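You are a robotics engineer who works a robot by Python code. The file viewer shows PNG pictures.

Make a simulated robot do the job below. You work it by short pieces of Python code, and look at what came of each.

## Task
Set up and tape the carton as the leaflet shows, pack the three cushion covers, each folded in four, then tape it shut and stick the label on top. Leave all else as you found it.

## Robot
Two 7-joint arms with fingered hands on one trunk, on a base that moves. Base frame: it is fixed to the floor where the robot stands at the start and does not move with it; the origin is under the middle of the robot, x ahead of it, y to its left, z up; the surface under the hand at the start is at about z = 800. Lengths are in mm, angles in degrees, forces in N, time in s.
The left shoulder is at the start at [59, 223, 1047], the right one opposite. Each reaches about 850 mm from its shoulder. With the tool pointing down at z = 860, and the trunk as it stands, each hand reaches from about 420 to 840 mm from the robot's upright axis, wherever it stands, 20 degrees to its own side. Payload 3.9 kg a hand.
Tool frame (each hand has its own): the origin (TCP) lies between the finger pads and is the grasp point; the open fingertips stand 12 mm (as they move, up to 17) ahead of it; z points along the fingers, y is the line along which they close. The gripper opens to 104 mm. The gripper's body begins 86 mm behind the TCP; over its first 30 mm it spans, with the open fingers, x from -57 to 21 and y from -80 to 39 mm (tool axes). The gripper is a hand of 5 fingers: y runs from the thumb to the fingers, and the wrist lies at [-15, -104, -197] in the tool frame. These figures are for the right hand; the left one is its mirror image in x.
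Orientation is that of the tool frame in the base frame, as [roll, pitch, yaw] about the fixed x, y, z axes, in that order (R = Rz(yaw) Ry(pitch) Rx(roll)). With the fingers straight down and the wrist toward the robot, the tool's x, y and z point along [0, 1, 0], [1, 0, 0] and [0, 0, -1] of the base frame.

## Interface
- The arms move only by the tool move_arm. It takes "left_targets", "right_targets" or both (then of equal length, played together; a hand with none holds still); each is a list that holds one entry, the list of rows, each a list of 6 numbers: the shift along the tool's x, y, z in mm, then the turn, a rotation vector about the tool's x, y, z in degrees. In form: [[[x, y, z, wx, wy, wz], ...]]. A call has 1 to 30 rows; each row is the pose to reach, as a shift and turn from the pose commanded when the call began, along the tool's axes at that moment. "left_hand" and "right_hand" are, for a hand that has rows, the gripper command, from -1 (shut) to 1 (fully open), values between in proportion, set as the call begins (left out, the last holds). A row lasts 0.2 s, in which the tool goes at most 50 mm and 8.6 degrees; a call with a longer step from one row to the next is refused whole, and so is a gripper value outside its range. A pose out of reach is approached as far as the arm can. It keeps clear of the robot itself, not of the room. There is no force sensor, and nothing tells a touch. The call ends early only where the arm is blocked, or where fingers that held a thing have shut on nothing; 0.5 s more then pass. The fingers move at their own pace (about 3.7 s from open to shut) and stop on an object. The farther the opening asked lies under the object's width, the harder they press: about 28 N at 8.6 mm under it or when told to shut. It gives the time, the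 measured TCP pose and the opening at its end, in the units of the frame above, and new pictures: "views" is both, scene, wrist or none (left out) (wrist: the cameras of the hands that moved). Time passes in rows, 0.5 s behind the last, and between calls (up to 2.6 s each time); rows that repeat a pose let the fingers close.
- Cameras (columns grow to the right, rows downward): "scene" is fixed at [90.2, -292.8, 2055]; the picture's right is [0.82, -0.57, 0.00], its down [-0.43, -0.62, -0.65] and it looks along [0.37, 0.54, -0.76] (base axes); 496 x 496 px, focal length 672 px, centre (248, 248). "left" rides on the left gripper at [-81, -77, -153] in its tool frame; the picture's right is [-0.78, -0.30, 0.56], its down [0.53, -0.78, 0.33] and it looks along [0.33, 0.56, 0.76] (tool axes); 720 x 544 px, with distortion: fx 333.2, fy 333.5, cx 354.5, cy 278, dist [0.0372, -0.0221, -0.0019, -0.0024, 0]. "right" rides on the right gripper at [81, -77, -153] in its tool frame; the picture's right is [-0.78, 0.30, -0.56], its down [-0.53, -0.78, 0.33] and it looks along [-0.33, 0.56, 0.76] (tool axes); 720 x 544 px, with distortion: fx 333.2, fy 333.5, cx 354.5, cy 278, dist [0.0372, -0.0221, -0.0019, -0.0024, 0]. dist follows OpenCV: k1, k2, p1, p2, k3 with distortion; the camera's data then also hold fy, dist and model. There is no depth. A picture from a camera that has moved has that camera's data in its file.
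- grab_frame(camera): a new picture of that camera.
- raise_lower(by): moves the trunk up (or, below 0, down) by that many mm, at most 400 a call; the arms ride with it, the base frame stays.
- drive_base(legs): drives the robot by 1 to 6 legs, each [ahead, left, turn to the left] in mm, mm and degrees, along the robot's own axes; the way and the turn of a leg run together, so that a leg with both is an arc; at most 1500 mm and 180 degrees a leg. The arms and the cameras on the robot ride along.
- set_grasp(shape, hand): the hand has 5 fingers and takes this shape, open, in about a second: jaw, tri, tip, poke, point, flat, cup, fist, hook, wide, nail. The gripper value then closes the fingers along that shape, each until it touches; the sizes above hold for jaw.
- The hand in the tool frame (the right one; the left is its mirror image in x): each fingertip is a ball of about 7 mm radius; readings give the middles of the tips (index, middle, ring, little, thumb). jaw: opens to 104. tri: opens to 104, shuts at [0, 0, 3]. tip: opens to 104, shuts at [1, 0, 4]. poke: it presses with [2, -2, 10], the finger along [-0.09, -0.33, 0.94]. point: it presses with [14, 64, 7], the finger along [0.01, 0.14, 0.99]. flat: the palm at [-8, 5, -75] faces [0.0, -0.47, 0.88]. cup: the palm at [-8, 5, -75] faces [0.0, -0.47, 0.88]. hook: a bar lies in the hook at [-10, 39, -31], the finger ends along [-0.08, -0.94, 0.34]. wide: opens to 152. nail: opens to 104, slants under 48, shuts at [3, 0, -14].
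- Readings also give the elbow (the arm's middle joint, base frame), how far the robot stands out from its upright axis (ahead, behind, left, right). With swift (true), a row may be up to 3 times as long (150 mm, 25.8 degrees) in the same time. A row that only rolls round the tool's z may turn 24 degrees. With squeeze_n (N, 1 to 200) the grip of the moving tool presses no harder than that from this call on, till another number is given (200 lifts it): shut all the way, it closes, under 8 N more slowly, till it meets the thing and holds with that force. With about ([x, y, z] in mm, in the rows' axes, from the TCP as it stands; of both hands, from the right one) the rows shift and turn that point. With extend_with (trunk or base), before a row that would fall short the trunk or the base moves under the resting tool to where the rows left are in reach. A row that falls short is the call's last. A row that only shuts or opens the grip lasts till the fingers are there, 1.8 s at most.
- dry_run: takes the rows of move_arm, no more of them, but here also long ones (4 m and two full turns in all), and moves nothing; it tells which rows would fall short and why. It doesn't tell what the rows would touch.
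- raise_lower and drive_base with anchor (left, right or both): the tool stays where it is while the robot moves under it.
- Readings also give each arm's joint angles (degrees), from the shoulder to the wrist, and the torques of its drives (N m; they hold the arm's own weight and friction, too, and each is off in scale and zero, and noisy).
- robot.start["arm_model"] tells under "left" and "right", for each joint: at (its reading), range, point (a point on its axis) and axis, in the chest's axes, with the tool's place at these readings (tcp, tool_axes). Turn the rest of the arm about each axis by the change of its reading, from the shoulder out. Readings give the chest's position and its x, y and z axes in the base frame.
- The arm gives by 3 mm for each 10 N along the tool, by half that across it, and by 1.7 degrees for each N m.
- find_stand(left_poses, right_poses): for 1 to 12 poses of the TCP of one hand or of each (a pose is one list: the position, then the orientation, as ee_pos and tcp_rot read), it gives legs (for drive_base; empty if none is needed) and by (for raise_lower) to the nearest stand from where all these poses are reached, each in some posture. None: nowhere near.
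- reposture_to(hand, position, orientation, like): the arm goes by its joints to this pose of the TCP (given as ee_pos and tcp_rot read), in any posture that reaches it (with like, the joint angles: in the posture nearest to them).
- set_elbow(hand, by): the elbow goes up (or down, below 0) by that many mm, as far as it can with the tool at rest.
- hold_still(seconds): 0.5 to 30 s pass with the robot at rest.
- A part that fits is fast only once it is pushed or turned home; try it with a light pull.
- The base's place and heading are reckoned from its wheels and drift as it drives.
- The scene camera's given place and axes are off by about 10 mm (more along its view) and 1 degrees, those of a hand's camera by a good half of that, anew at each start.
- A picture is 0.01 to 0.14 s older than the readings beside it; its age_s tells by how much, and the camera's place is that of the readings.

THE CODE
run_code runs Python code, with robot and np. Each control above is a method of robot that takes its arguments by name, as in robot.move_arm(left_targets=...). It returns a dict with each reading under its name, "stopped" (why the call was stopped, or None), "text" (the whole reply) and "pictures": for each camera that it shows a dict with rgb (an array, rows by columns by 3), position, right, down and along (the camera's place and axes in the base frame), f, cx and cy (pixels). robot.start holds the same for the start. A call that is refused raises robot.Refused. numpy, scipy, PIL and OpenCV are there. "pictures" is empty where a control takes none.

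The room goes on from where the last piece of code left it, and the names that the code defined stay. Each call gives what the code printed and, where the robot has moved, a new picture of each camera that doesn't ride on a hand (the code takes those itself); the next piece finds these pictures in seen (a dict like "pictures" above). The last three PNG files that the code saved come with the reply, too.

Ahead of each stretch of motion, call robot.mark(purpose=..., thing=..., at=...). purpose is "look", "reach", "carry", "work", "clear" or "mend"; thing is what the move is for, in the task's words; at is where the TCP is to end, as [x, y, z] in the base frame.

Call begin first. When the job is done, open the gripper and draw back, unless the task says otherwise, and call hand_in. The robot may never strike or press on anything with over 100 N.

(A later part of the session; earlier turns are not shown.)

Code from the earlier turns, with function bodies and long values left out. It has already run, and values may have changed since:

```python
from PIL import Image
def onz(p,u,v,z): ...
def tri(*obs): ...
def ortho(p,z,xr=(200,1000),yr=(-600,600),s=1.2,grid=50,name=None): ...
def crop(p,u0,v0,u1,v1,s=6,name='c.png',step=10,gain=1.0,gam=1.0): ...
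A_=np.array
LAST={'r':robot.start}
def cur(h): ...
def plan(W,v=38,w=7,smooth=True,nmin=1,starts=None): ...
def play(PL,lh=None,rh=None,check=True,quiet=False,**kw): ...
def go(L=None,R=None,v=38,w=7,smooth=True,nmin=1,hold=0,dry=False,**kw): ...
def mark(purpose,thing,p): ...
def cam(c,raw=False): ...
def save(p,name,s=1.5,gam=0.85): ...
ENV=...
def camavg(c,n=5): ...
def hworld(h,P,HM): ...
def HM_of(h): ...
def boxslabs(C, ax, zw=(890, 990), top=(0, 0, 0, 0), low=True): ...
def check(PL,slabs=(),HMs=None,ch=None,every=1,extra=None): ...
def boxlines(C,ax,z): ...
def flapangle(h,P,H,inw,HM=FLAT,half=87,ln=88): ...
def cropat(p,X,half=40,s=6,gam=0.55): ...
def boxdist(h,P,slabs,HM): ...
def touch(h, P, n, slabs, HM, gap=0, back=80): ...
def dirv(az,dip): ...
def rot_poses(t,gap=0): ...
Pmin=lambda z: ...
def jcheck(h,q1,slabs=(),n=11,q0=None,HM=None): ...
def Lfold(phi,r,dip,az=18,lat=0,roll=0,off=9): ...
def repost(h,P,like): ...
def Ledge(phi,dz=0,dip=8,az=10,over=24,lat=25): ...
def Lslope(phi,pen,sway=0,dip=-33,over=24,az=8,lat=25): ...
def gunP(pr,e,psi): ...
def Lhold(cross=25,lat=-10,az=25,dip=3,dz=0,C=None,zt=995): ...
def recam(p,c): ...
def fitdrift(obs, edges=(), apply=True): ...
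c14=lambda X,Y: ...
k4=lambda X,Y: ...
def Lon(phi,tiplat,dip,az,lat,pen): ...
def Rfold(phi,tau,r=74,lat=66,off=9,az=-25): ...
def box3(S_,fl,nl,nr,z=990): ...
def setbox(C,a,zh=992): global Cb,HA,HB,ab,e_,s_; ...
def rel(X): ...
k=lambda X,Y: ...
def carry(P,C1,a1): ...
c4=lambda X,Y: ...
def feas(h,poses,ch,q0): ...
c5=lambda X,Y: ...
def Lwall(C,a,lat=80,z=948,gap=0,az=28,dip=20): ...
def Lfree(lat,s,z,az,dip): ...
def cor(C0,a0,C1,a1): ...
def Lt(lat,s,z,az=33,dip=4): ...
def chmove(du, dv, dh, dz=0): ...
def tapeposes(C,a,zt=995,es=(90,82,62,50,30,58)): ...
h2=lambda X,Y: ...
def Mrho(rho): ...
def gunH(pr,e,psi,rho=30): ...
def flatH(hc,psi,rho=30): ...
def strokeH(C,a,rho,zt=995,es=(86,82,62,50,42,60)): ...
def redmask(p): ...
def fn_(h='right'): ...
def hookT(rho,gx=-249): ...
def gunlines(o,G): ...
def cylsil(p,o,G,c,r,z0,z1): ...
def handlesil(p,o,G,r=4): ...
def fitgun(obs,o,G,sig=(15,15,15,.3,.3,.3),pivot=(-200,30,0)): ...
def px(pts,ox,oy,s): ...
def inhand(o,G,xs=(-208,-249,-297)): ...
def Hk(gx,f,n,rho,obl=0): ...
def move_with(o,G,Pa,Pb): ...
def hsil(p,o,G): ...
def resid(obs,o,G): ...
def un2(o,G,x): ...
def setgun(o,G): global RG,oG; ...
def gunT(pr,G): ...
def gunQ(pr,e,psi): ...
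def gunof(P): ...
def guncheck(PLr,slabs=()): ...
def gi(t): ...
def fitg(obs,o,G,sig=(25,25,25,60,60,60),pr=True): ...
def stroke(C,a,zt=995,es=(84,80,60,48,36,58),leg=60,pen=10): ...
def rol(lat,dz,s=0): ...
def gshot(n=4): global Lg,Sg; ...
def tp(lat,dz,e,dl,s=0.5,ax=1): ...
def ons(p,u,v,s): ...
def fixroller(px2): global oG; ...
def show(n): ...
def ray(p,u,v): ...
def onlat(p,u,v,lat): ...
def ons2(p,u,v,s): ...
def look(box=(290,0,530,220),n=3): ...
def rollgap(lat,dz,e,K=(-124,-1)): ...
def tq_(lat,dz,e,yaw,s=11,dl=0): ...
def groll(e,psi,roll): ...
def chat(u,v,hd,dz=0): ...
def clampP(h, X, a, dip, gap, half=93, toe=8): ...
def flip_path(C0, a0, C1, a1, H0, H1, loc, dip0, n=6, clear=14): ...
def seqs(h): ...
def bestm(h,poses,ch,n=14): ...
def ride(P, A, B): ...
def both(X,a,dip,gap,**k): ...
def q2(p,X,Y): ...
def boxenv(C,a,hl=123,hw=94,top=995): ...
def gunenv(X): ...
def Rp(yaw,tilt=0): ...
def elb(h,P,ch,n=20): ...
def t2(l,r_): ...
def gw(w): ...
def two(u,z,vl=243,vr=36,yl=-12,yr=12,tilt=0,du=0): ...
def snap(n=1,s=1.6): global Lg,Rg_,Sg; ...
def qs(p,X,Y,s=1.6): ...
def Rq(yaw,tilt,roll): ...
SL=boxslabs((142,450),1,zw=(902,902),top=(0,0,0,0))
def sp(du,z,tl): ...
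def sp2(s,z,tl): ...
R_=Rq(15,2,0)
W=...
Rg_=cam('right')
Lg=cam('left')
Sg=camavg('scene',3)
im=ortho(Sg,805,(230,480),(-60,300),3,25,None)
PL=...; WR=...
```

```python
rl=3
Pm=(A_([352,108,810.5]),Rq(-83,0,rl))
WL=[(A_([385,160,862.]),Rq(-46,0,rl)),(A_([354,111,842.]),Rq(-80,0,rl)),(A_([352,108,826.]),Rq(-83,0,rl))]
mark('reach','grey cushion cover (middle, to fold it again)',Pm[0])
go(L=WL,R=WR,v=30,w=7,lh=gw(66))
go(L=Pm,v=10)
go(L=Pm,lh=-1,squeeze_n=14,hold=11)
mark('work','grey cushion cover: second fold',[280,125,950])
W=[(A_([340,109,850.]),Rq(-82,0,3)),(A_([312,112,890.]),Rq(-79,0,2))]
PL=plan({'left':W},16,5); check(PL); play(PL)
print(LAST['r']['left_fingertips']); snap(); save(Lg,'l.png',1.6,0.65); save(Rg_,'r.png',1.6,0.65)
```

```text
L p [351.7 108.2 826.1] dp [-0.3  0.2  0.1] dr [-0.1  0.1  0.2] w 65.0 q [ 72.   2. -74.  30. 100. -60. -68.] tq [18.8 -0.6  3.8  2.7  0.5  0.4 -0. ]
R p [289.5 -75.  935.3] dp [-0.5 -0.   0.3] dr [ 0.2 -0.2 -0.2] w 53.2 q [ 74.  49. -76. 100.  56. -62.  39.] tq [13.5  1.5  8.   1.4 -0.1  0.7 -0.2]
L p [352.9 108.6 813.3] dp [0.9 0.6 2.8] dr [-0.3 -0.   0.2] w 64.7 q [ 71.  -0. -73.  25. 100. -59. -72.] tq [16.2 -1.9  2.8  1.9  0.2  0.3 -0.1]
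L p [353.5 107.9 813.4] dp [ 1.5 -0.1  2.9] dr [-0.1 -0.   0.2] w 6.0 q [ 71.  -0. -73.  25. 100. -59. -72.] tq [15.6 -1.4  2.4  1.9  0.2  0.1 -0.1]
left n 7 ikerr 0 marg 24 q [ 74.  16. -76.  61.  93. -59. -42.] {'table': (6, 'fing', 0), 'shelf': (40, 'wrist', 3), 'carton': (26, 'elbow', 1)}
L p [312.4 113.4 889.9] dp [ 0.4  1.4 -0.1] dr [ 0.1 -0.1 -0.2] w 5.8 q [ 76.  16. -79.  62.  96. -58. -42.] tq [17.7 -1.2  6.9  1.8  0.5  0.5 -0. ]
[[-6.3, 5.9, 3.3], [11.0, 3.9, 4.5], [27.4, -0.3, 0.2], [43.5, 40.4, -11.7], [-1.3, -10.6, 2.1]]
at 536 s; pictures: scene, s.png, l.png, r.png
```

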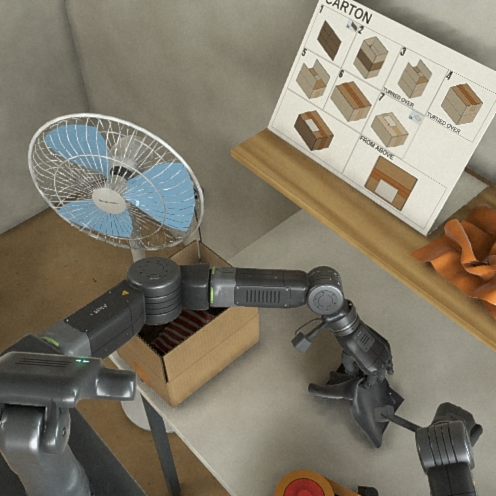

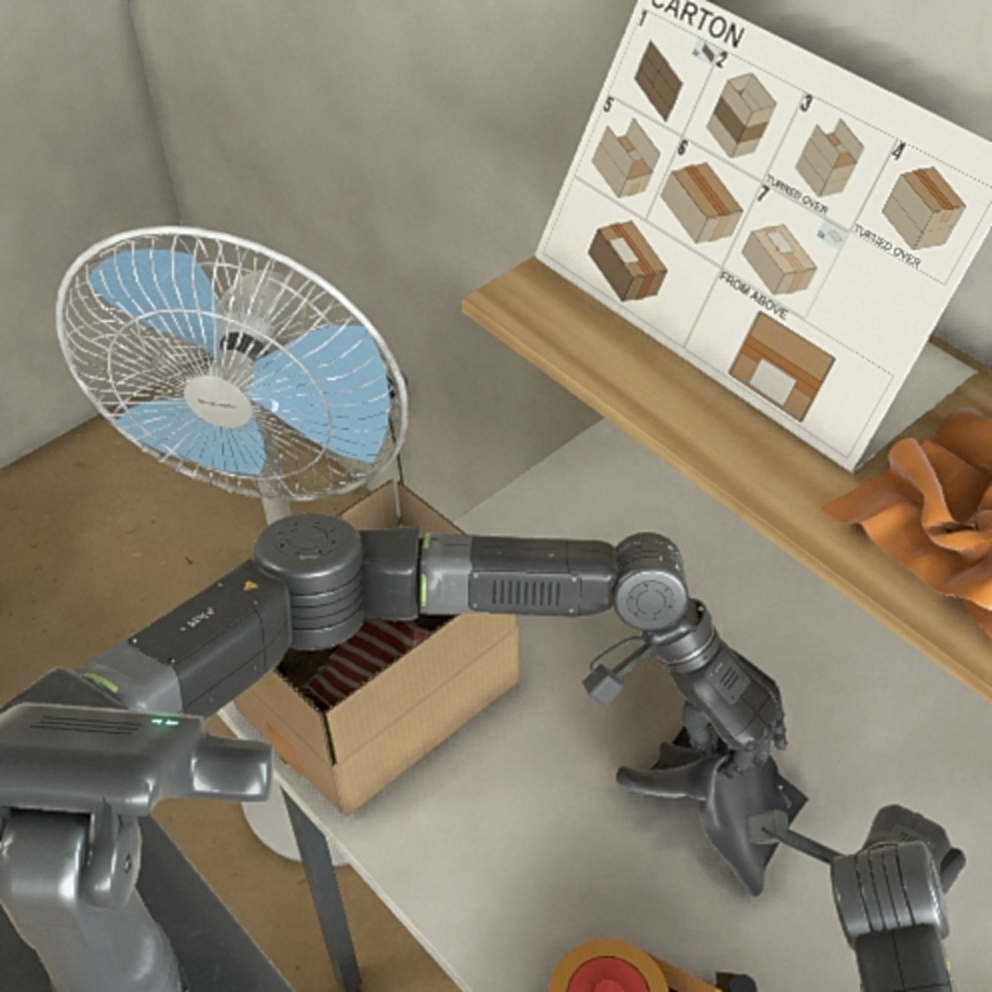

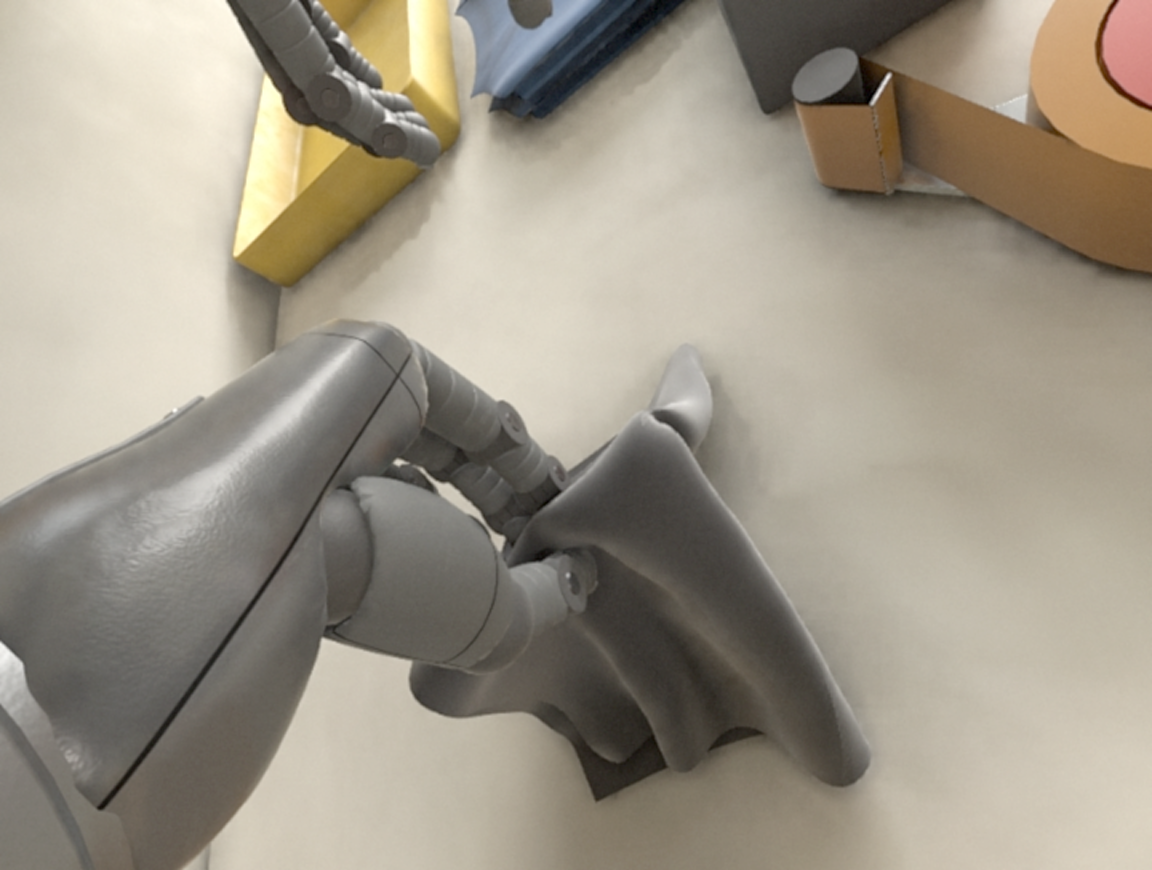

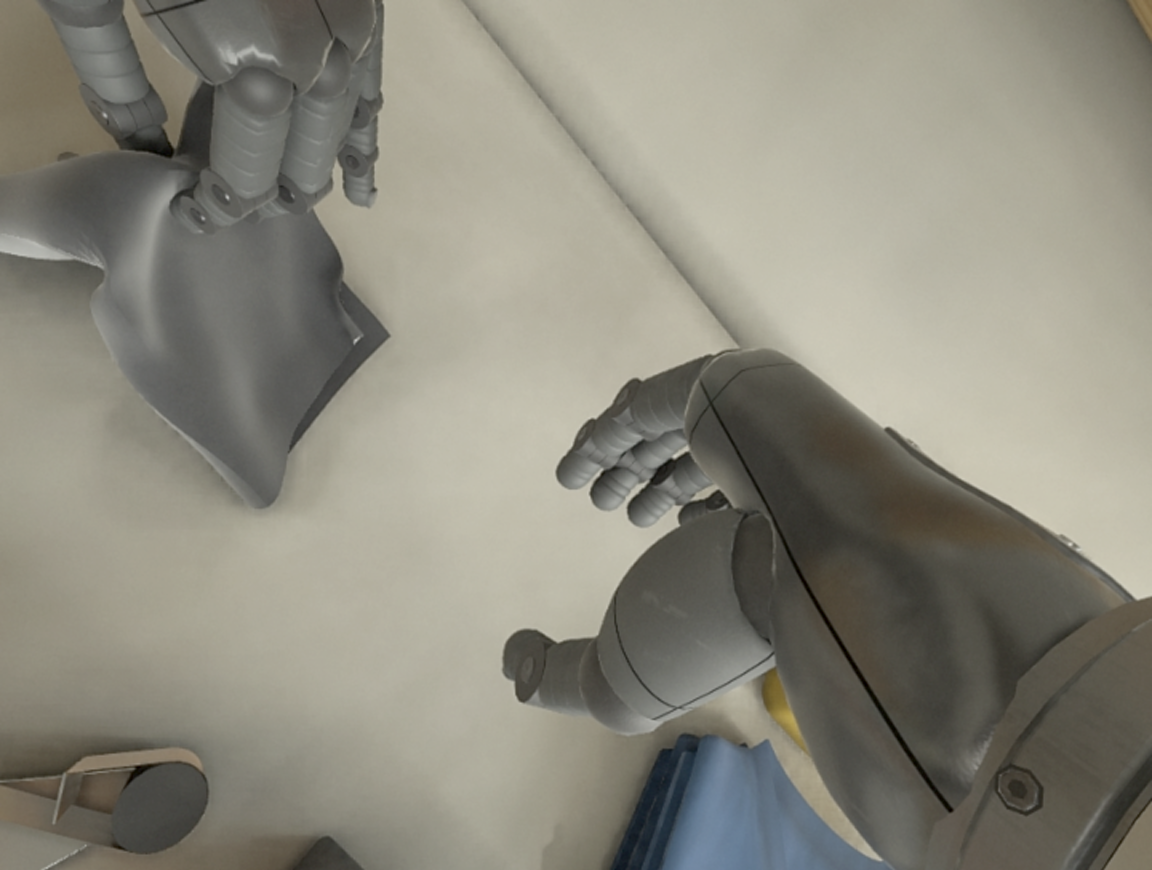

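```python
print(tri(qs(Lg,597,800),q2(Sg,660,742)),onz(*qs(Lg,597,800),803).round(),onz(*qs(Lg,755,731),803).round(),tri(qs(Rg_,389,335),q2(Sg,808,799)),onz(*qs(Rg_,389,335),803).round())
print(tri(qs(Lg,688,346),qs(Rg_,262,507)),tri(qs(Lg,852,783),q2(Sg,618,775)),tri(qs(Rg_,358,340),q2(Sg,790,803)))
crop(Sg,295,340,420,460,8,'c.png',gam=0.55); crop(Lg,240,240,560,520,3,'c2.png',gam=0.5);
```

```text
(array([294.5, 178.8, 891.1]), [15.6, 15.6]) [369. 198. 803.] [292. 182. 803.] (array([371.5,  45.2, 828.5]), [0.3, 0.3]) [388.  51. 803.]
(array([265.6,  15.2, 816. ]), [0.8, 0.8]) (array([263.4, 202.2, 801.7]), [1.4, 1.4]) (array([355.8,  53.6, 826.9]), [1.6, 1.6])
at 536 s; pictures: c.png, c2.png
```

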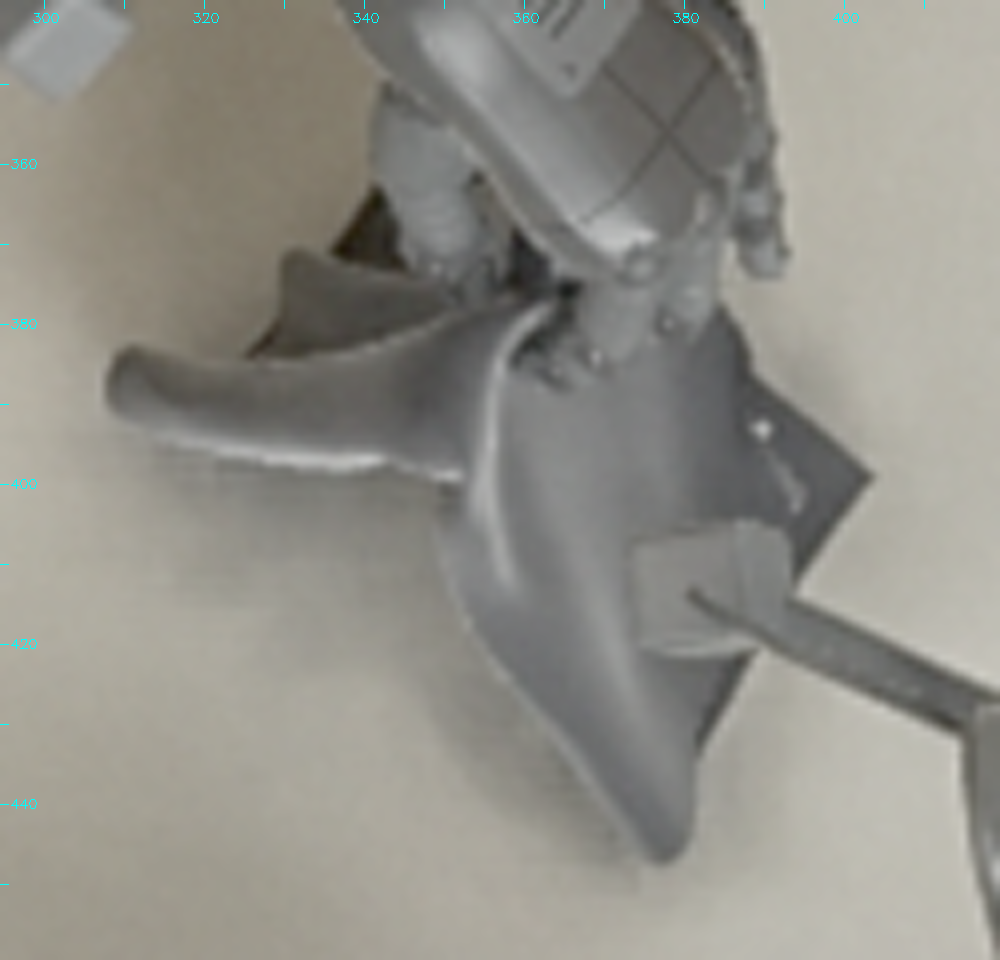

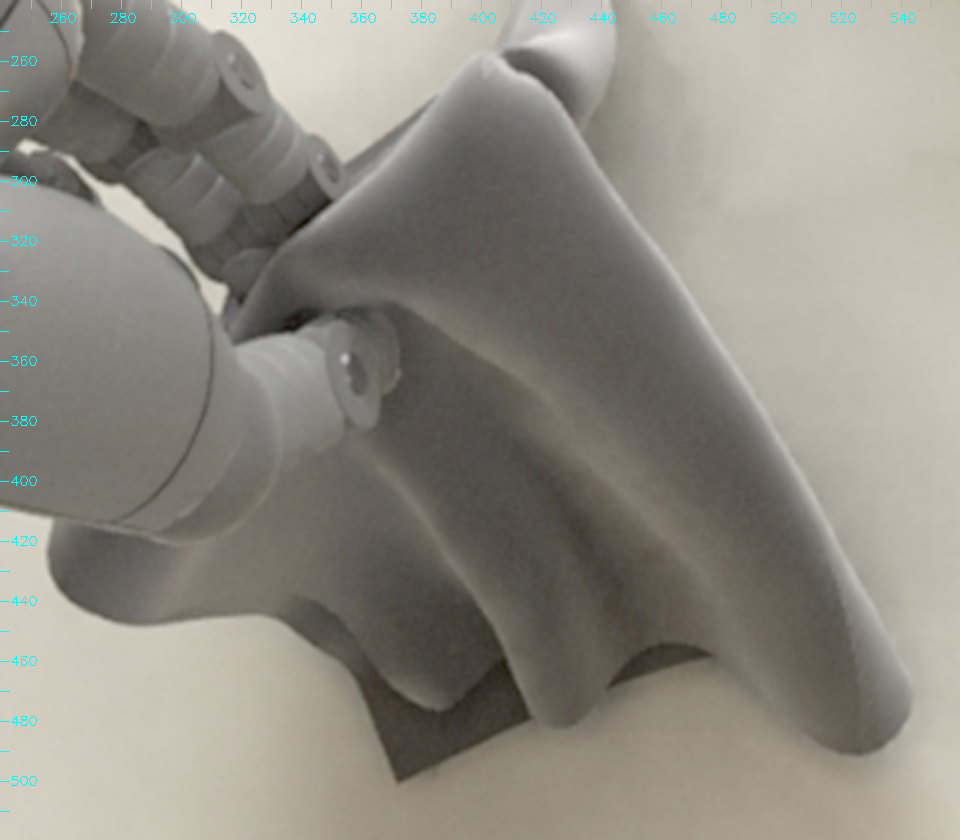

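```python
mark('carry','grey cushion cover into the carton',[185,449,875])
W1=[(A_([292,118,935.]),Rq(-74,0,1)),(A_([272,135,990.]),Rp(-64))]
PL=plan({'left':W1},22,6); check(PL); play(PL)
snap(); save(Lg,'l.png',1.6,0.65); save(Rg_,'r.png',1.6,0.65); crop(Sg,260,310,440,460,5,'s.png',gam=0.6);
```

```text
left n 7 ikerr 0 marg 40 q [ 84.  28. -79.  86.  88. -60.  -8.] {'table': (86, 'fing', 0), 'shelf': (51, 'wrist', 0), 'carton': (52, 'elbow', 0)}
L p [271.9 135.9 990.8] dp [-0.1  0.9  0.8] dr [-0.3 -0.   0.1] w 5.7 q [ 86.  28. -82.  86.  90. -58.  -8.] tq [17.2 -0.6  7.2  0.3  0.   0.7  0. ]
at 539 s; pictures: scene, l.png, r.png, s.png
```

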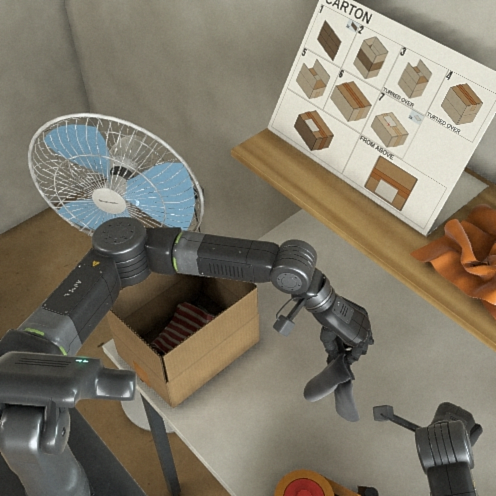

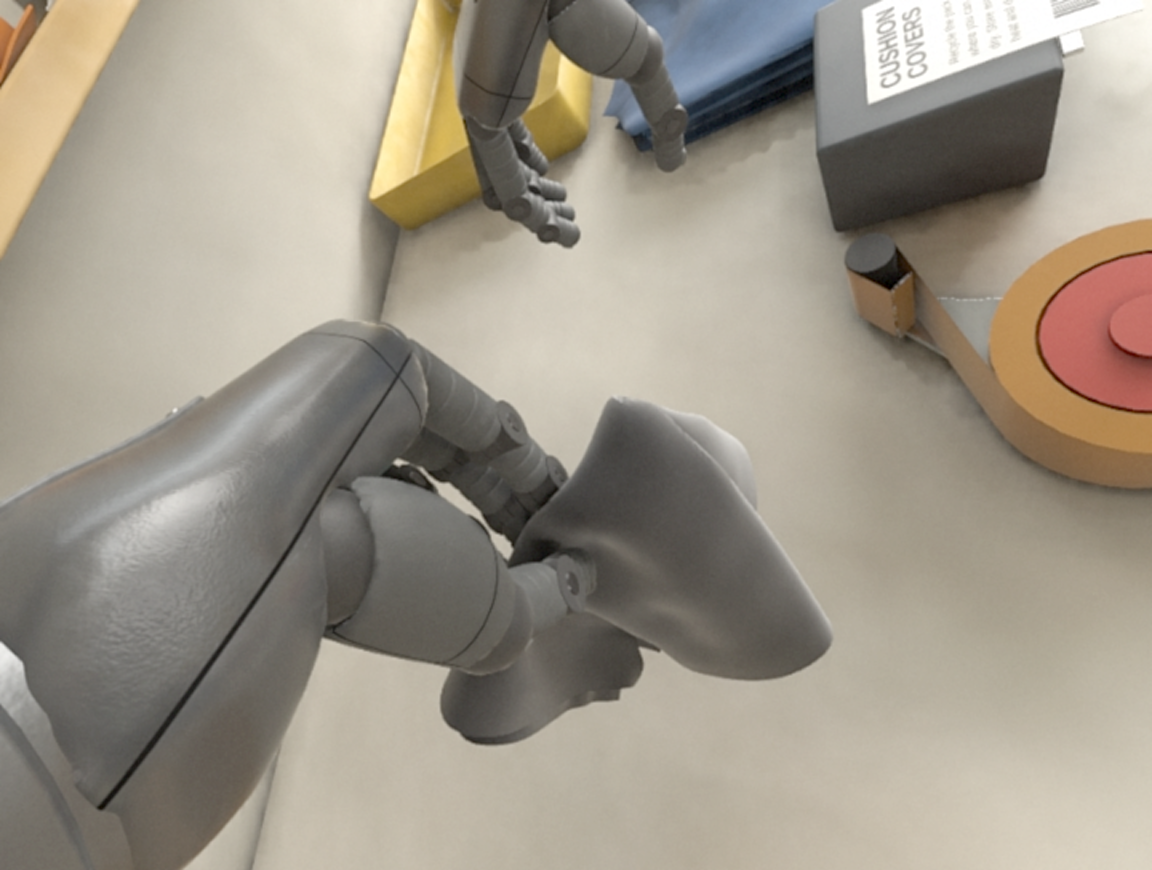

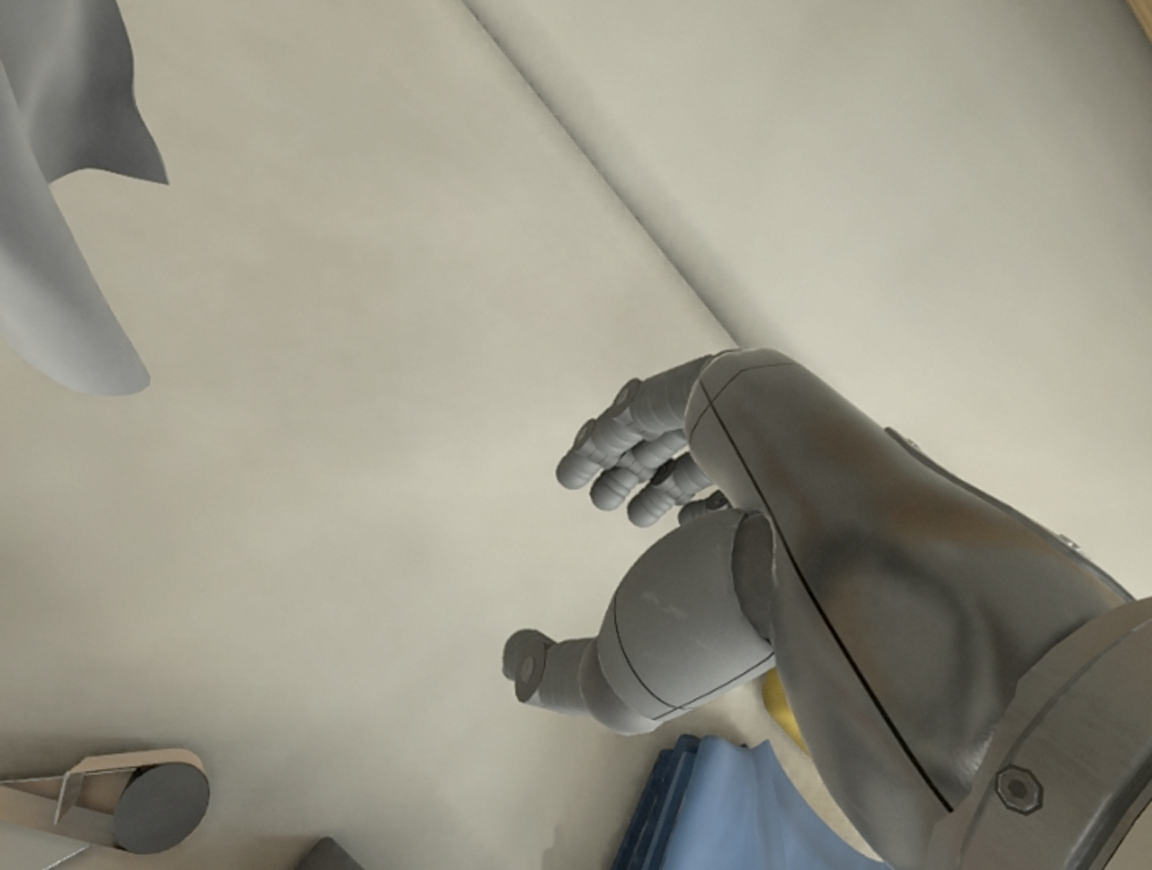

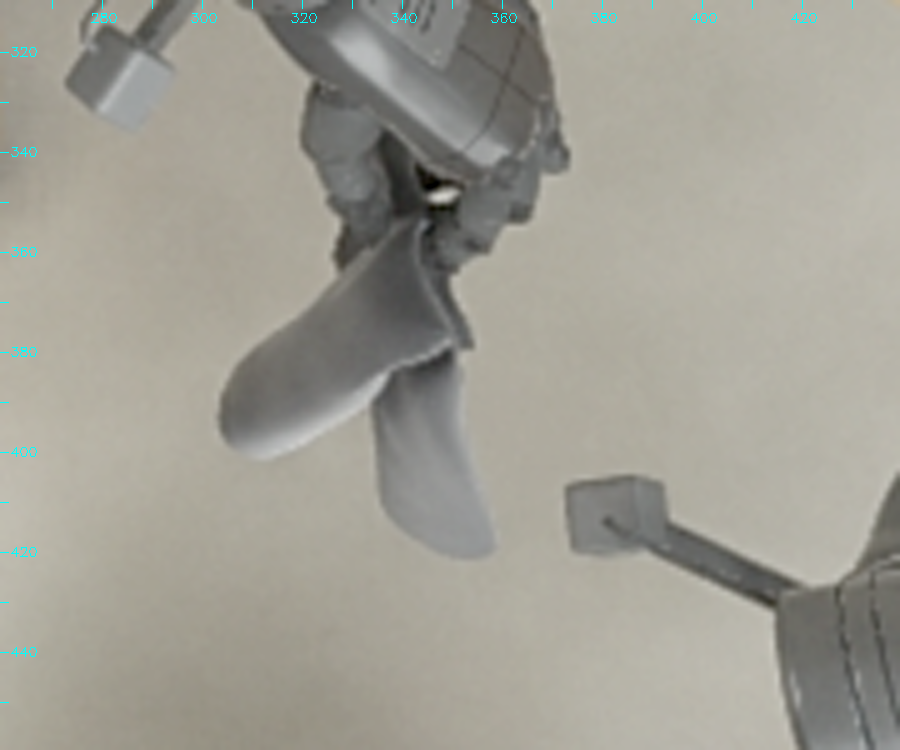

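```python
W2=[(A_([225,205,1092.]),Rp(-42)),(A_([175,310,1145.]),Rp(-17)),(A_([126,450,1136.]),Rp(0,-3))]
PL=plan({'left':W2},34,6); check(PL)
ca=ENV.pop('carton')
W3=[(A_([122,450,1090.]),Rp(0,-6)),(A_([100,448,1015.]),Rp(0,-15)),(A_([86,447,955.]),Rq(0,-21,-1)),(A_([92,447,937.]),Rq(0,-22,-2))]
W4=[(A_([126,447,924.]),Rq(0,-22,-3)),(A_([160,447,903.]),Rq(0,-18,-3))]
PL=plan({'left':W2+W3+W4},20,4); check(PL,SL)
ENV['carton']=ca
```

```text
left n 14 ikerr 0 marg 20 q [110.  80. -78. 124.  86. -88.  44.] {'shelf': (70, 'fing', 1), 'carton': (116, 'elbow', 0)}
left n 36 ikerr 0 marg 17 q [ 84.  72. -93. 111.  73. -65.  45.] {'table': (89, 'fing', 35), 'shelf': (70, 'fing', 2), 'box': (29, 'fing', 35)}
at 539 s; pictures: none, as the robot has not moved
```

```python
go(L=W2,v=34,w=6); Lg=cam('left'); Sg=cam('scene'); save(Lg,'l.png',1.6,0.65); crop(Sg,90,220,270,380,5,'s.png',gam=0.6);
```

```text
L p [ 125.6  450.9 1135.8] dp [-0.4  0.9 -0.2] dr [-0.1 -0.1 -0.2] w 5.7 q [109.  79. -77. 124.  86. -89.  44.] tq [ 7.4 -3.7  6.2 -1.6 -0.6  0.5  0. ]
at 543 s; pictures: scene, l.png, s.png
```

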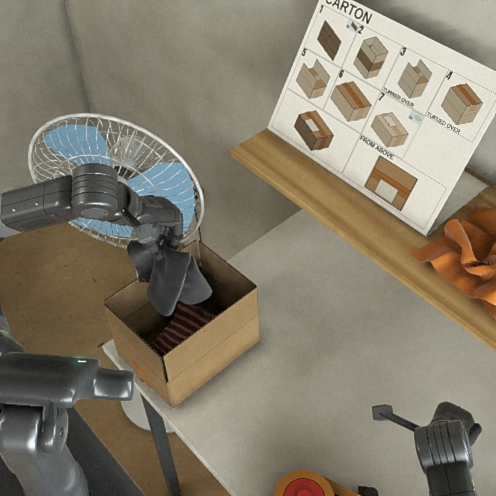

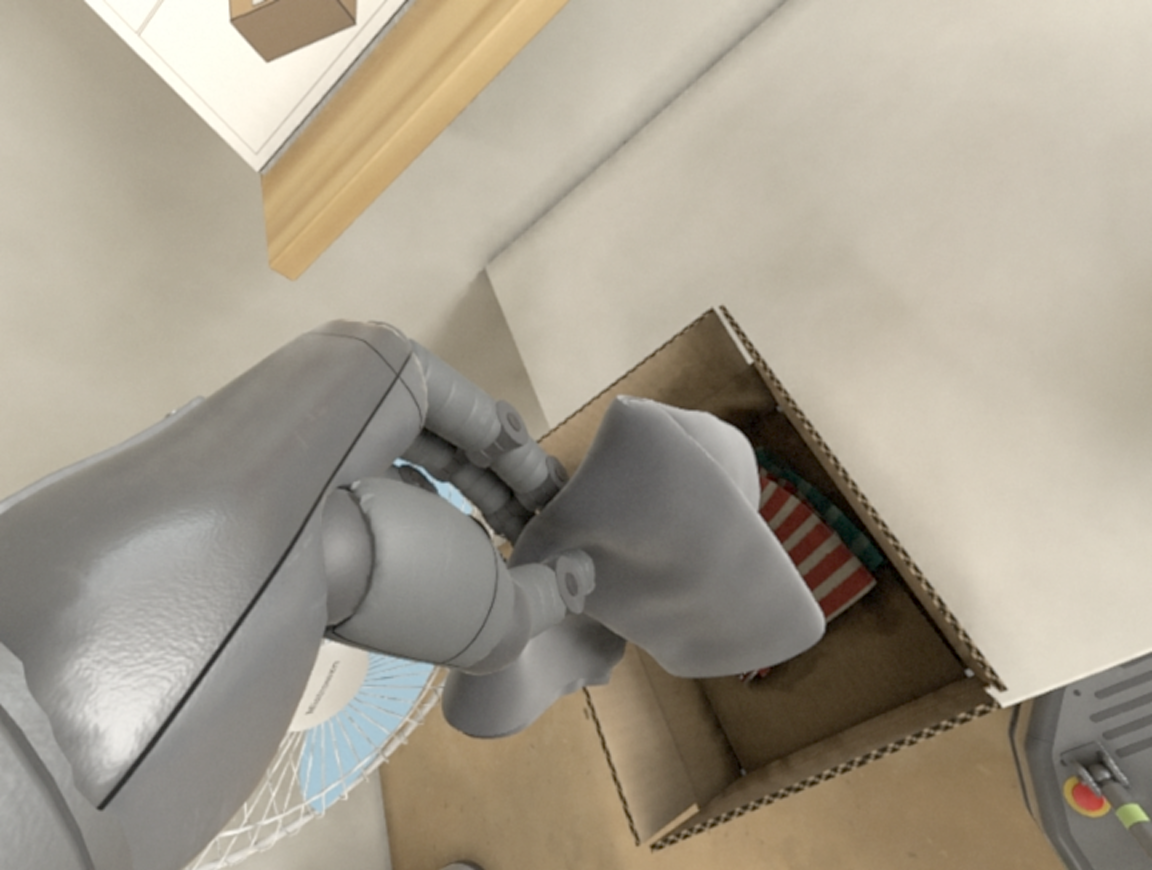

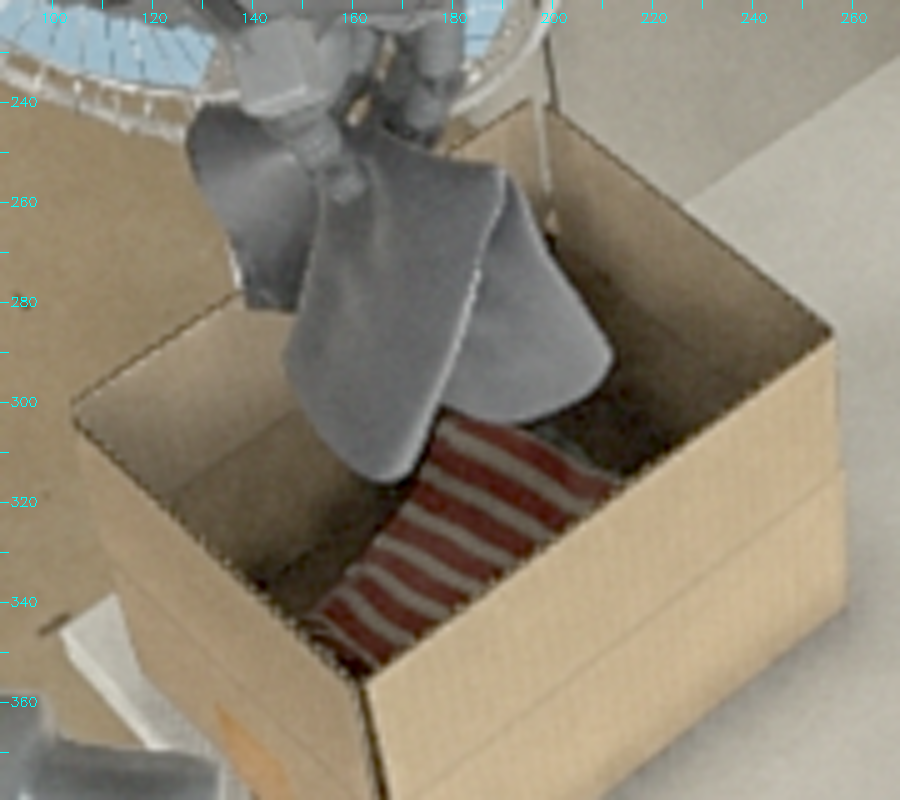

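```python
print(tri(qs(Lg,820,635),(Sg,168,315)),tri(qs(Lg,750,450),(Sg,211,292)),tri(qs(Lg,607,682),(Sg,139,281)),tri(qs(Lg,452,718),(Sg,128,245)),tri(qs(Lg,617,398),(Sg,190,254)))
```

```text
(array([  75.6,  403.1, 1030.4]), [2.4, 2.4]) (array([ 164.7,  387.6, 1031.3]), [5.4, 5.4]) (array([  94.7,  519.7, 1007.9]), [2.2, 2.2]) (array([  96.9,  540. , 1101.4]), [2.4, 2.4]) (array([ 146.6,  404.2, 1151.4]), [2.5, 2.5])
at 543 s; pictures: none, as the robot has not moved
```

```python
ca=ENV.pop('carton')
W3=[(A_([124,439,1118.]),Rp(0,-5)),(A_([116,439,1070.]),Rp(0,-9)),(A_([98,440,1010.]),Rp(0,-16)),(A_([86,441,955.]),Rq(0,-21,-1)),(A_([92,441,937.]),Rq(0,-22,-2))]
W4=[(A_([126,441,924.]),Rq(0,-22,-3)),(A_([160,441,903.]),Rq(0,-18,-3))]
PL=plan({'left':W3+W4},20,4); check(PL,SL)
ENV['carton']=ca
go(L=W3,v=22,w=4)
Lg=cam('left'); save(Lg,'l0.png',1.6,0.55)
go(L=W4,v=14,w=4)
Lg=cam('left'); save(Lg,'l.png',1.6,0.55)
```

```text
left n 16 ikerr 0 marg 16 q [ 84.  71. -93. 112.  72. -66.  46.] {'table': (89, 'fing', 15), 'box': (29, 'fing', 15)}
L p [ 91.9 441.2 936.7] dp [-0.1  0.2 -0.3] dr [-0.  -0.1  0.2] w 5.6 q [ 88.  79. -92. 124.  76. -74.  48.] tq [ 8.2  0.3  6.8  0.4 -0.3  0.4 -0. ]
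L p [159.9 440.9 902.7] dp [-0.1 -0.1 -0.3] dr [-0.  -0.1  0.2] w 5.6 q [ 84.  71. -93. 112.  72. -66.  46.] tq [10.5  1.8  7.   0.8 -0.3  0.4  0. ]
at 548 s; pictures: scene, l0.png, l.png
```

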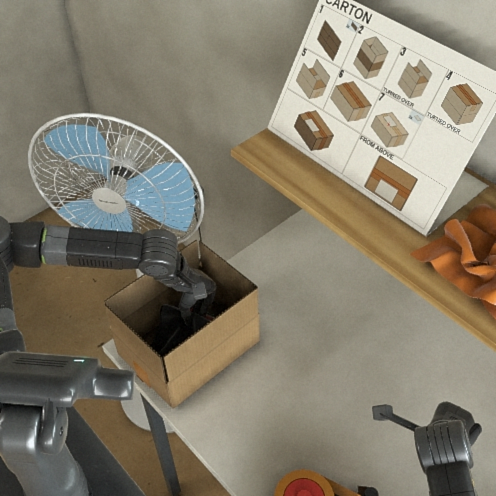

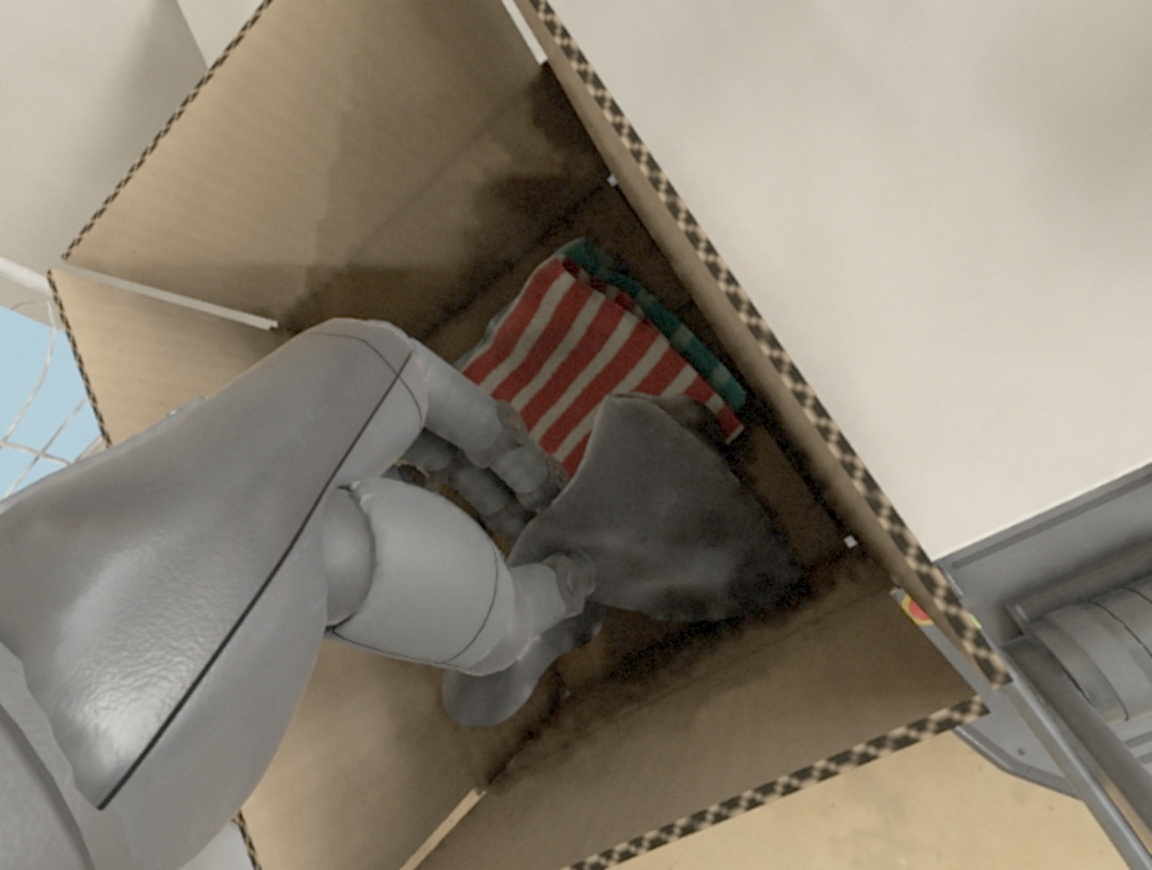

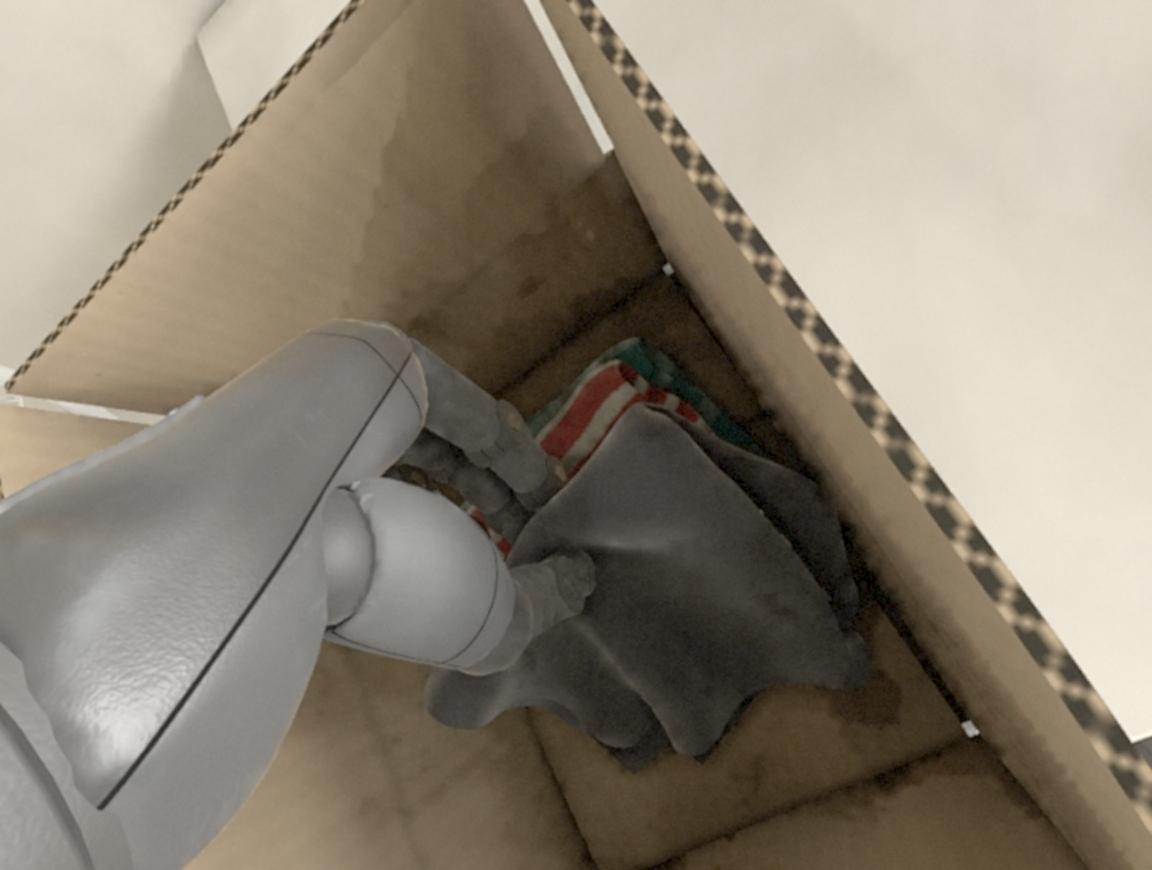

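```python
go(L=[(A_([179,443,885.]),Rq(0,-13,-4)),(A_([187,446,866.]),Rq(0,-8,-4))],v=14,w=4)
mark('clear','grey cushion cover',[178,447,925])
go(L=(A_([187,446,867.]),Rq(0,-8,-4)),lh=gw(36),hold=5)
go(L=[(A_([189,446,890.]),Rq(0,-7,-4)),(A_([176,444,925.]),Rq(0,-4,-4))],v=16,w=4)
Lg=cam('left'); save(Lg,'l.png',1.6,0.55)
```

```text
L p [187.4 446.4 865. ] dp [ 0.4  0.4 -1. ] dr [-0.3 -0.   0.1] w 5.6 q [ 77.  72. -94. 111.  59. -52.  52.] tq [10.1  3.2  7.2  1.2 -0.4  0.6  0. ]
L p [187.6 446.1 867. ] dp [0.6 0.1 0. ] dr [-0.3 -0.   0.2] w 35.3 q [ 77.  72. -94. 111.  59. -52.  52.] tq [ 9.9  2.3  7.2  0.7 -0.4  0.5 -0. ]
L p [175.7 444.3 925.4] dp [-0.3  0.3  0.4] dr [-0.1  0.1  0.3] w 35.3 q [ 83.  77. -92. 119.  60. -57.  53.] tq [ 9.   0.7  6.9  0.2 -0.4  0.5 -0.1]
at 552 s; pictures: scene, l.png
```

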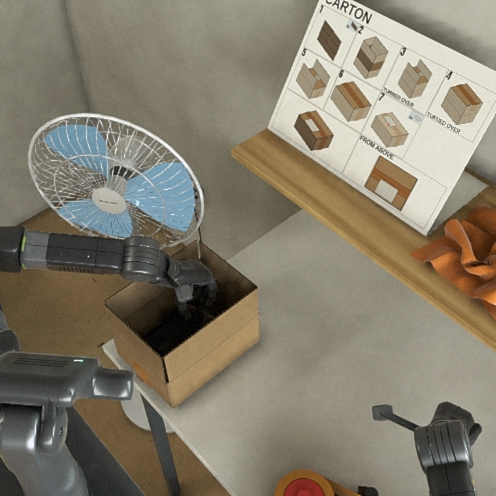

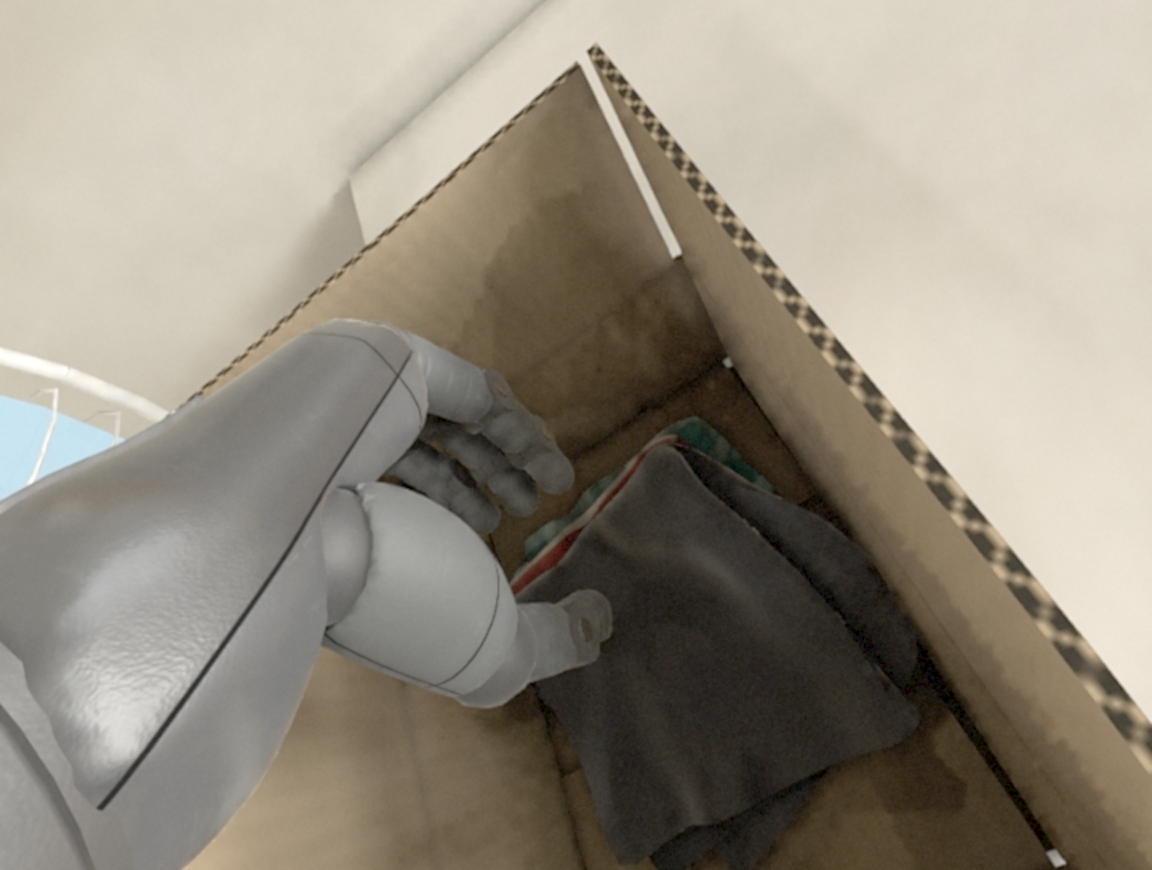

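```python
Lg=camavg('left',8); Lg_a=Lg
im=ortho(Lg,835,(20,270),(350,550),4,25,None); Image.fromarray((255*np.clip((im/255.)**0.6*1.5,0,1)).astype(np.uint8)).save('o.png')
crop(Lg,300,240,600,544,3.4,'c.png',step=20,gam=0.55,gain=1.5);
```

```text
at 552 s; pictures: o.png, c.png
```

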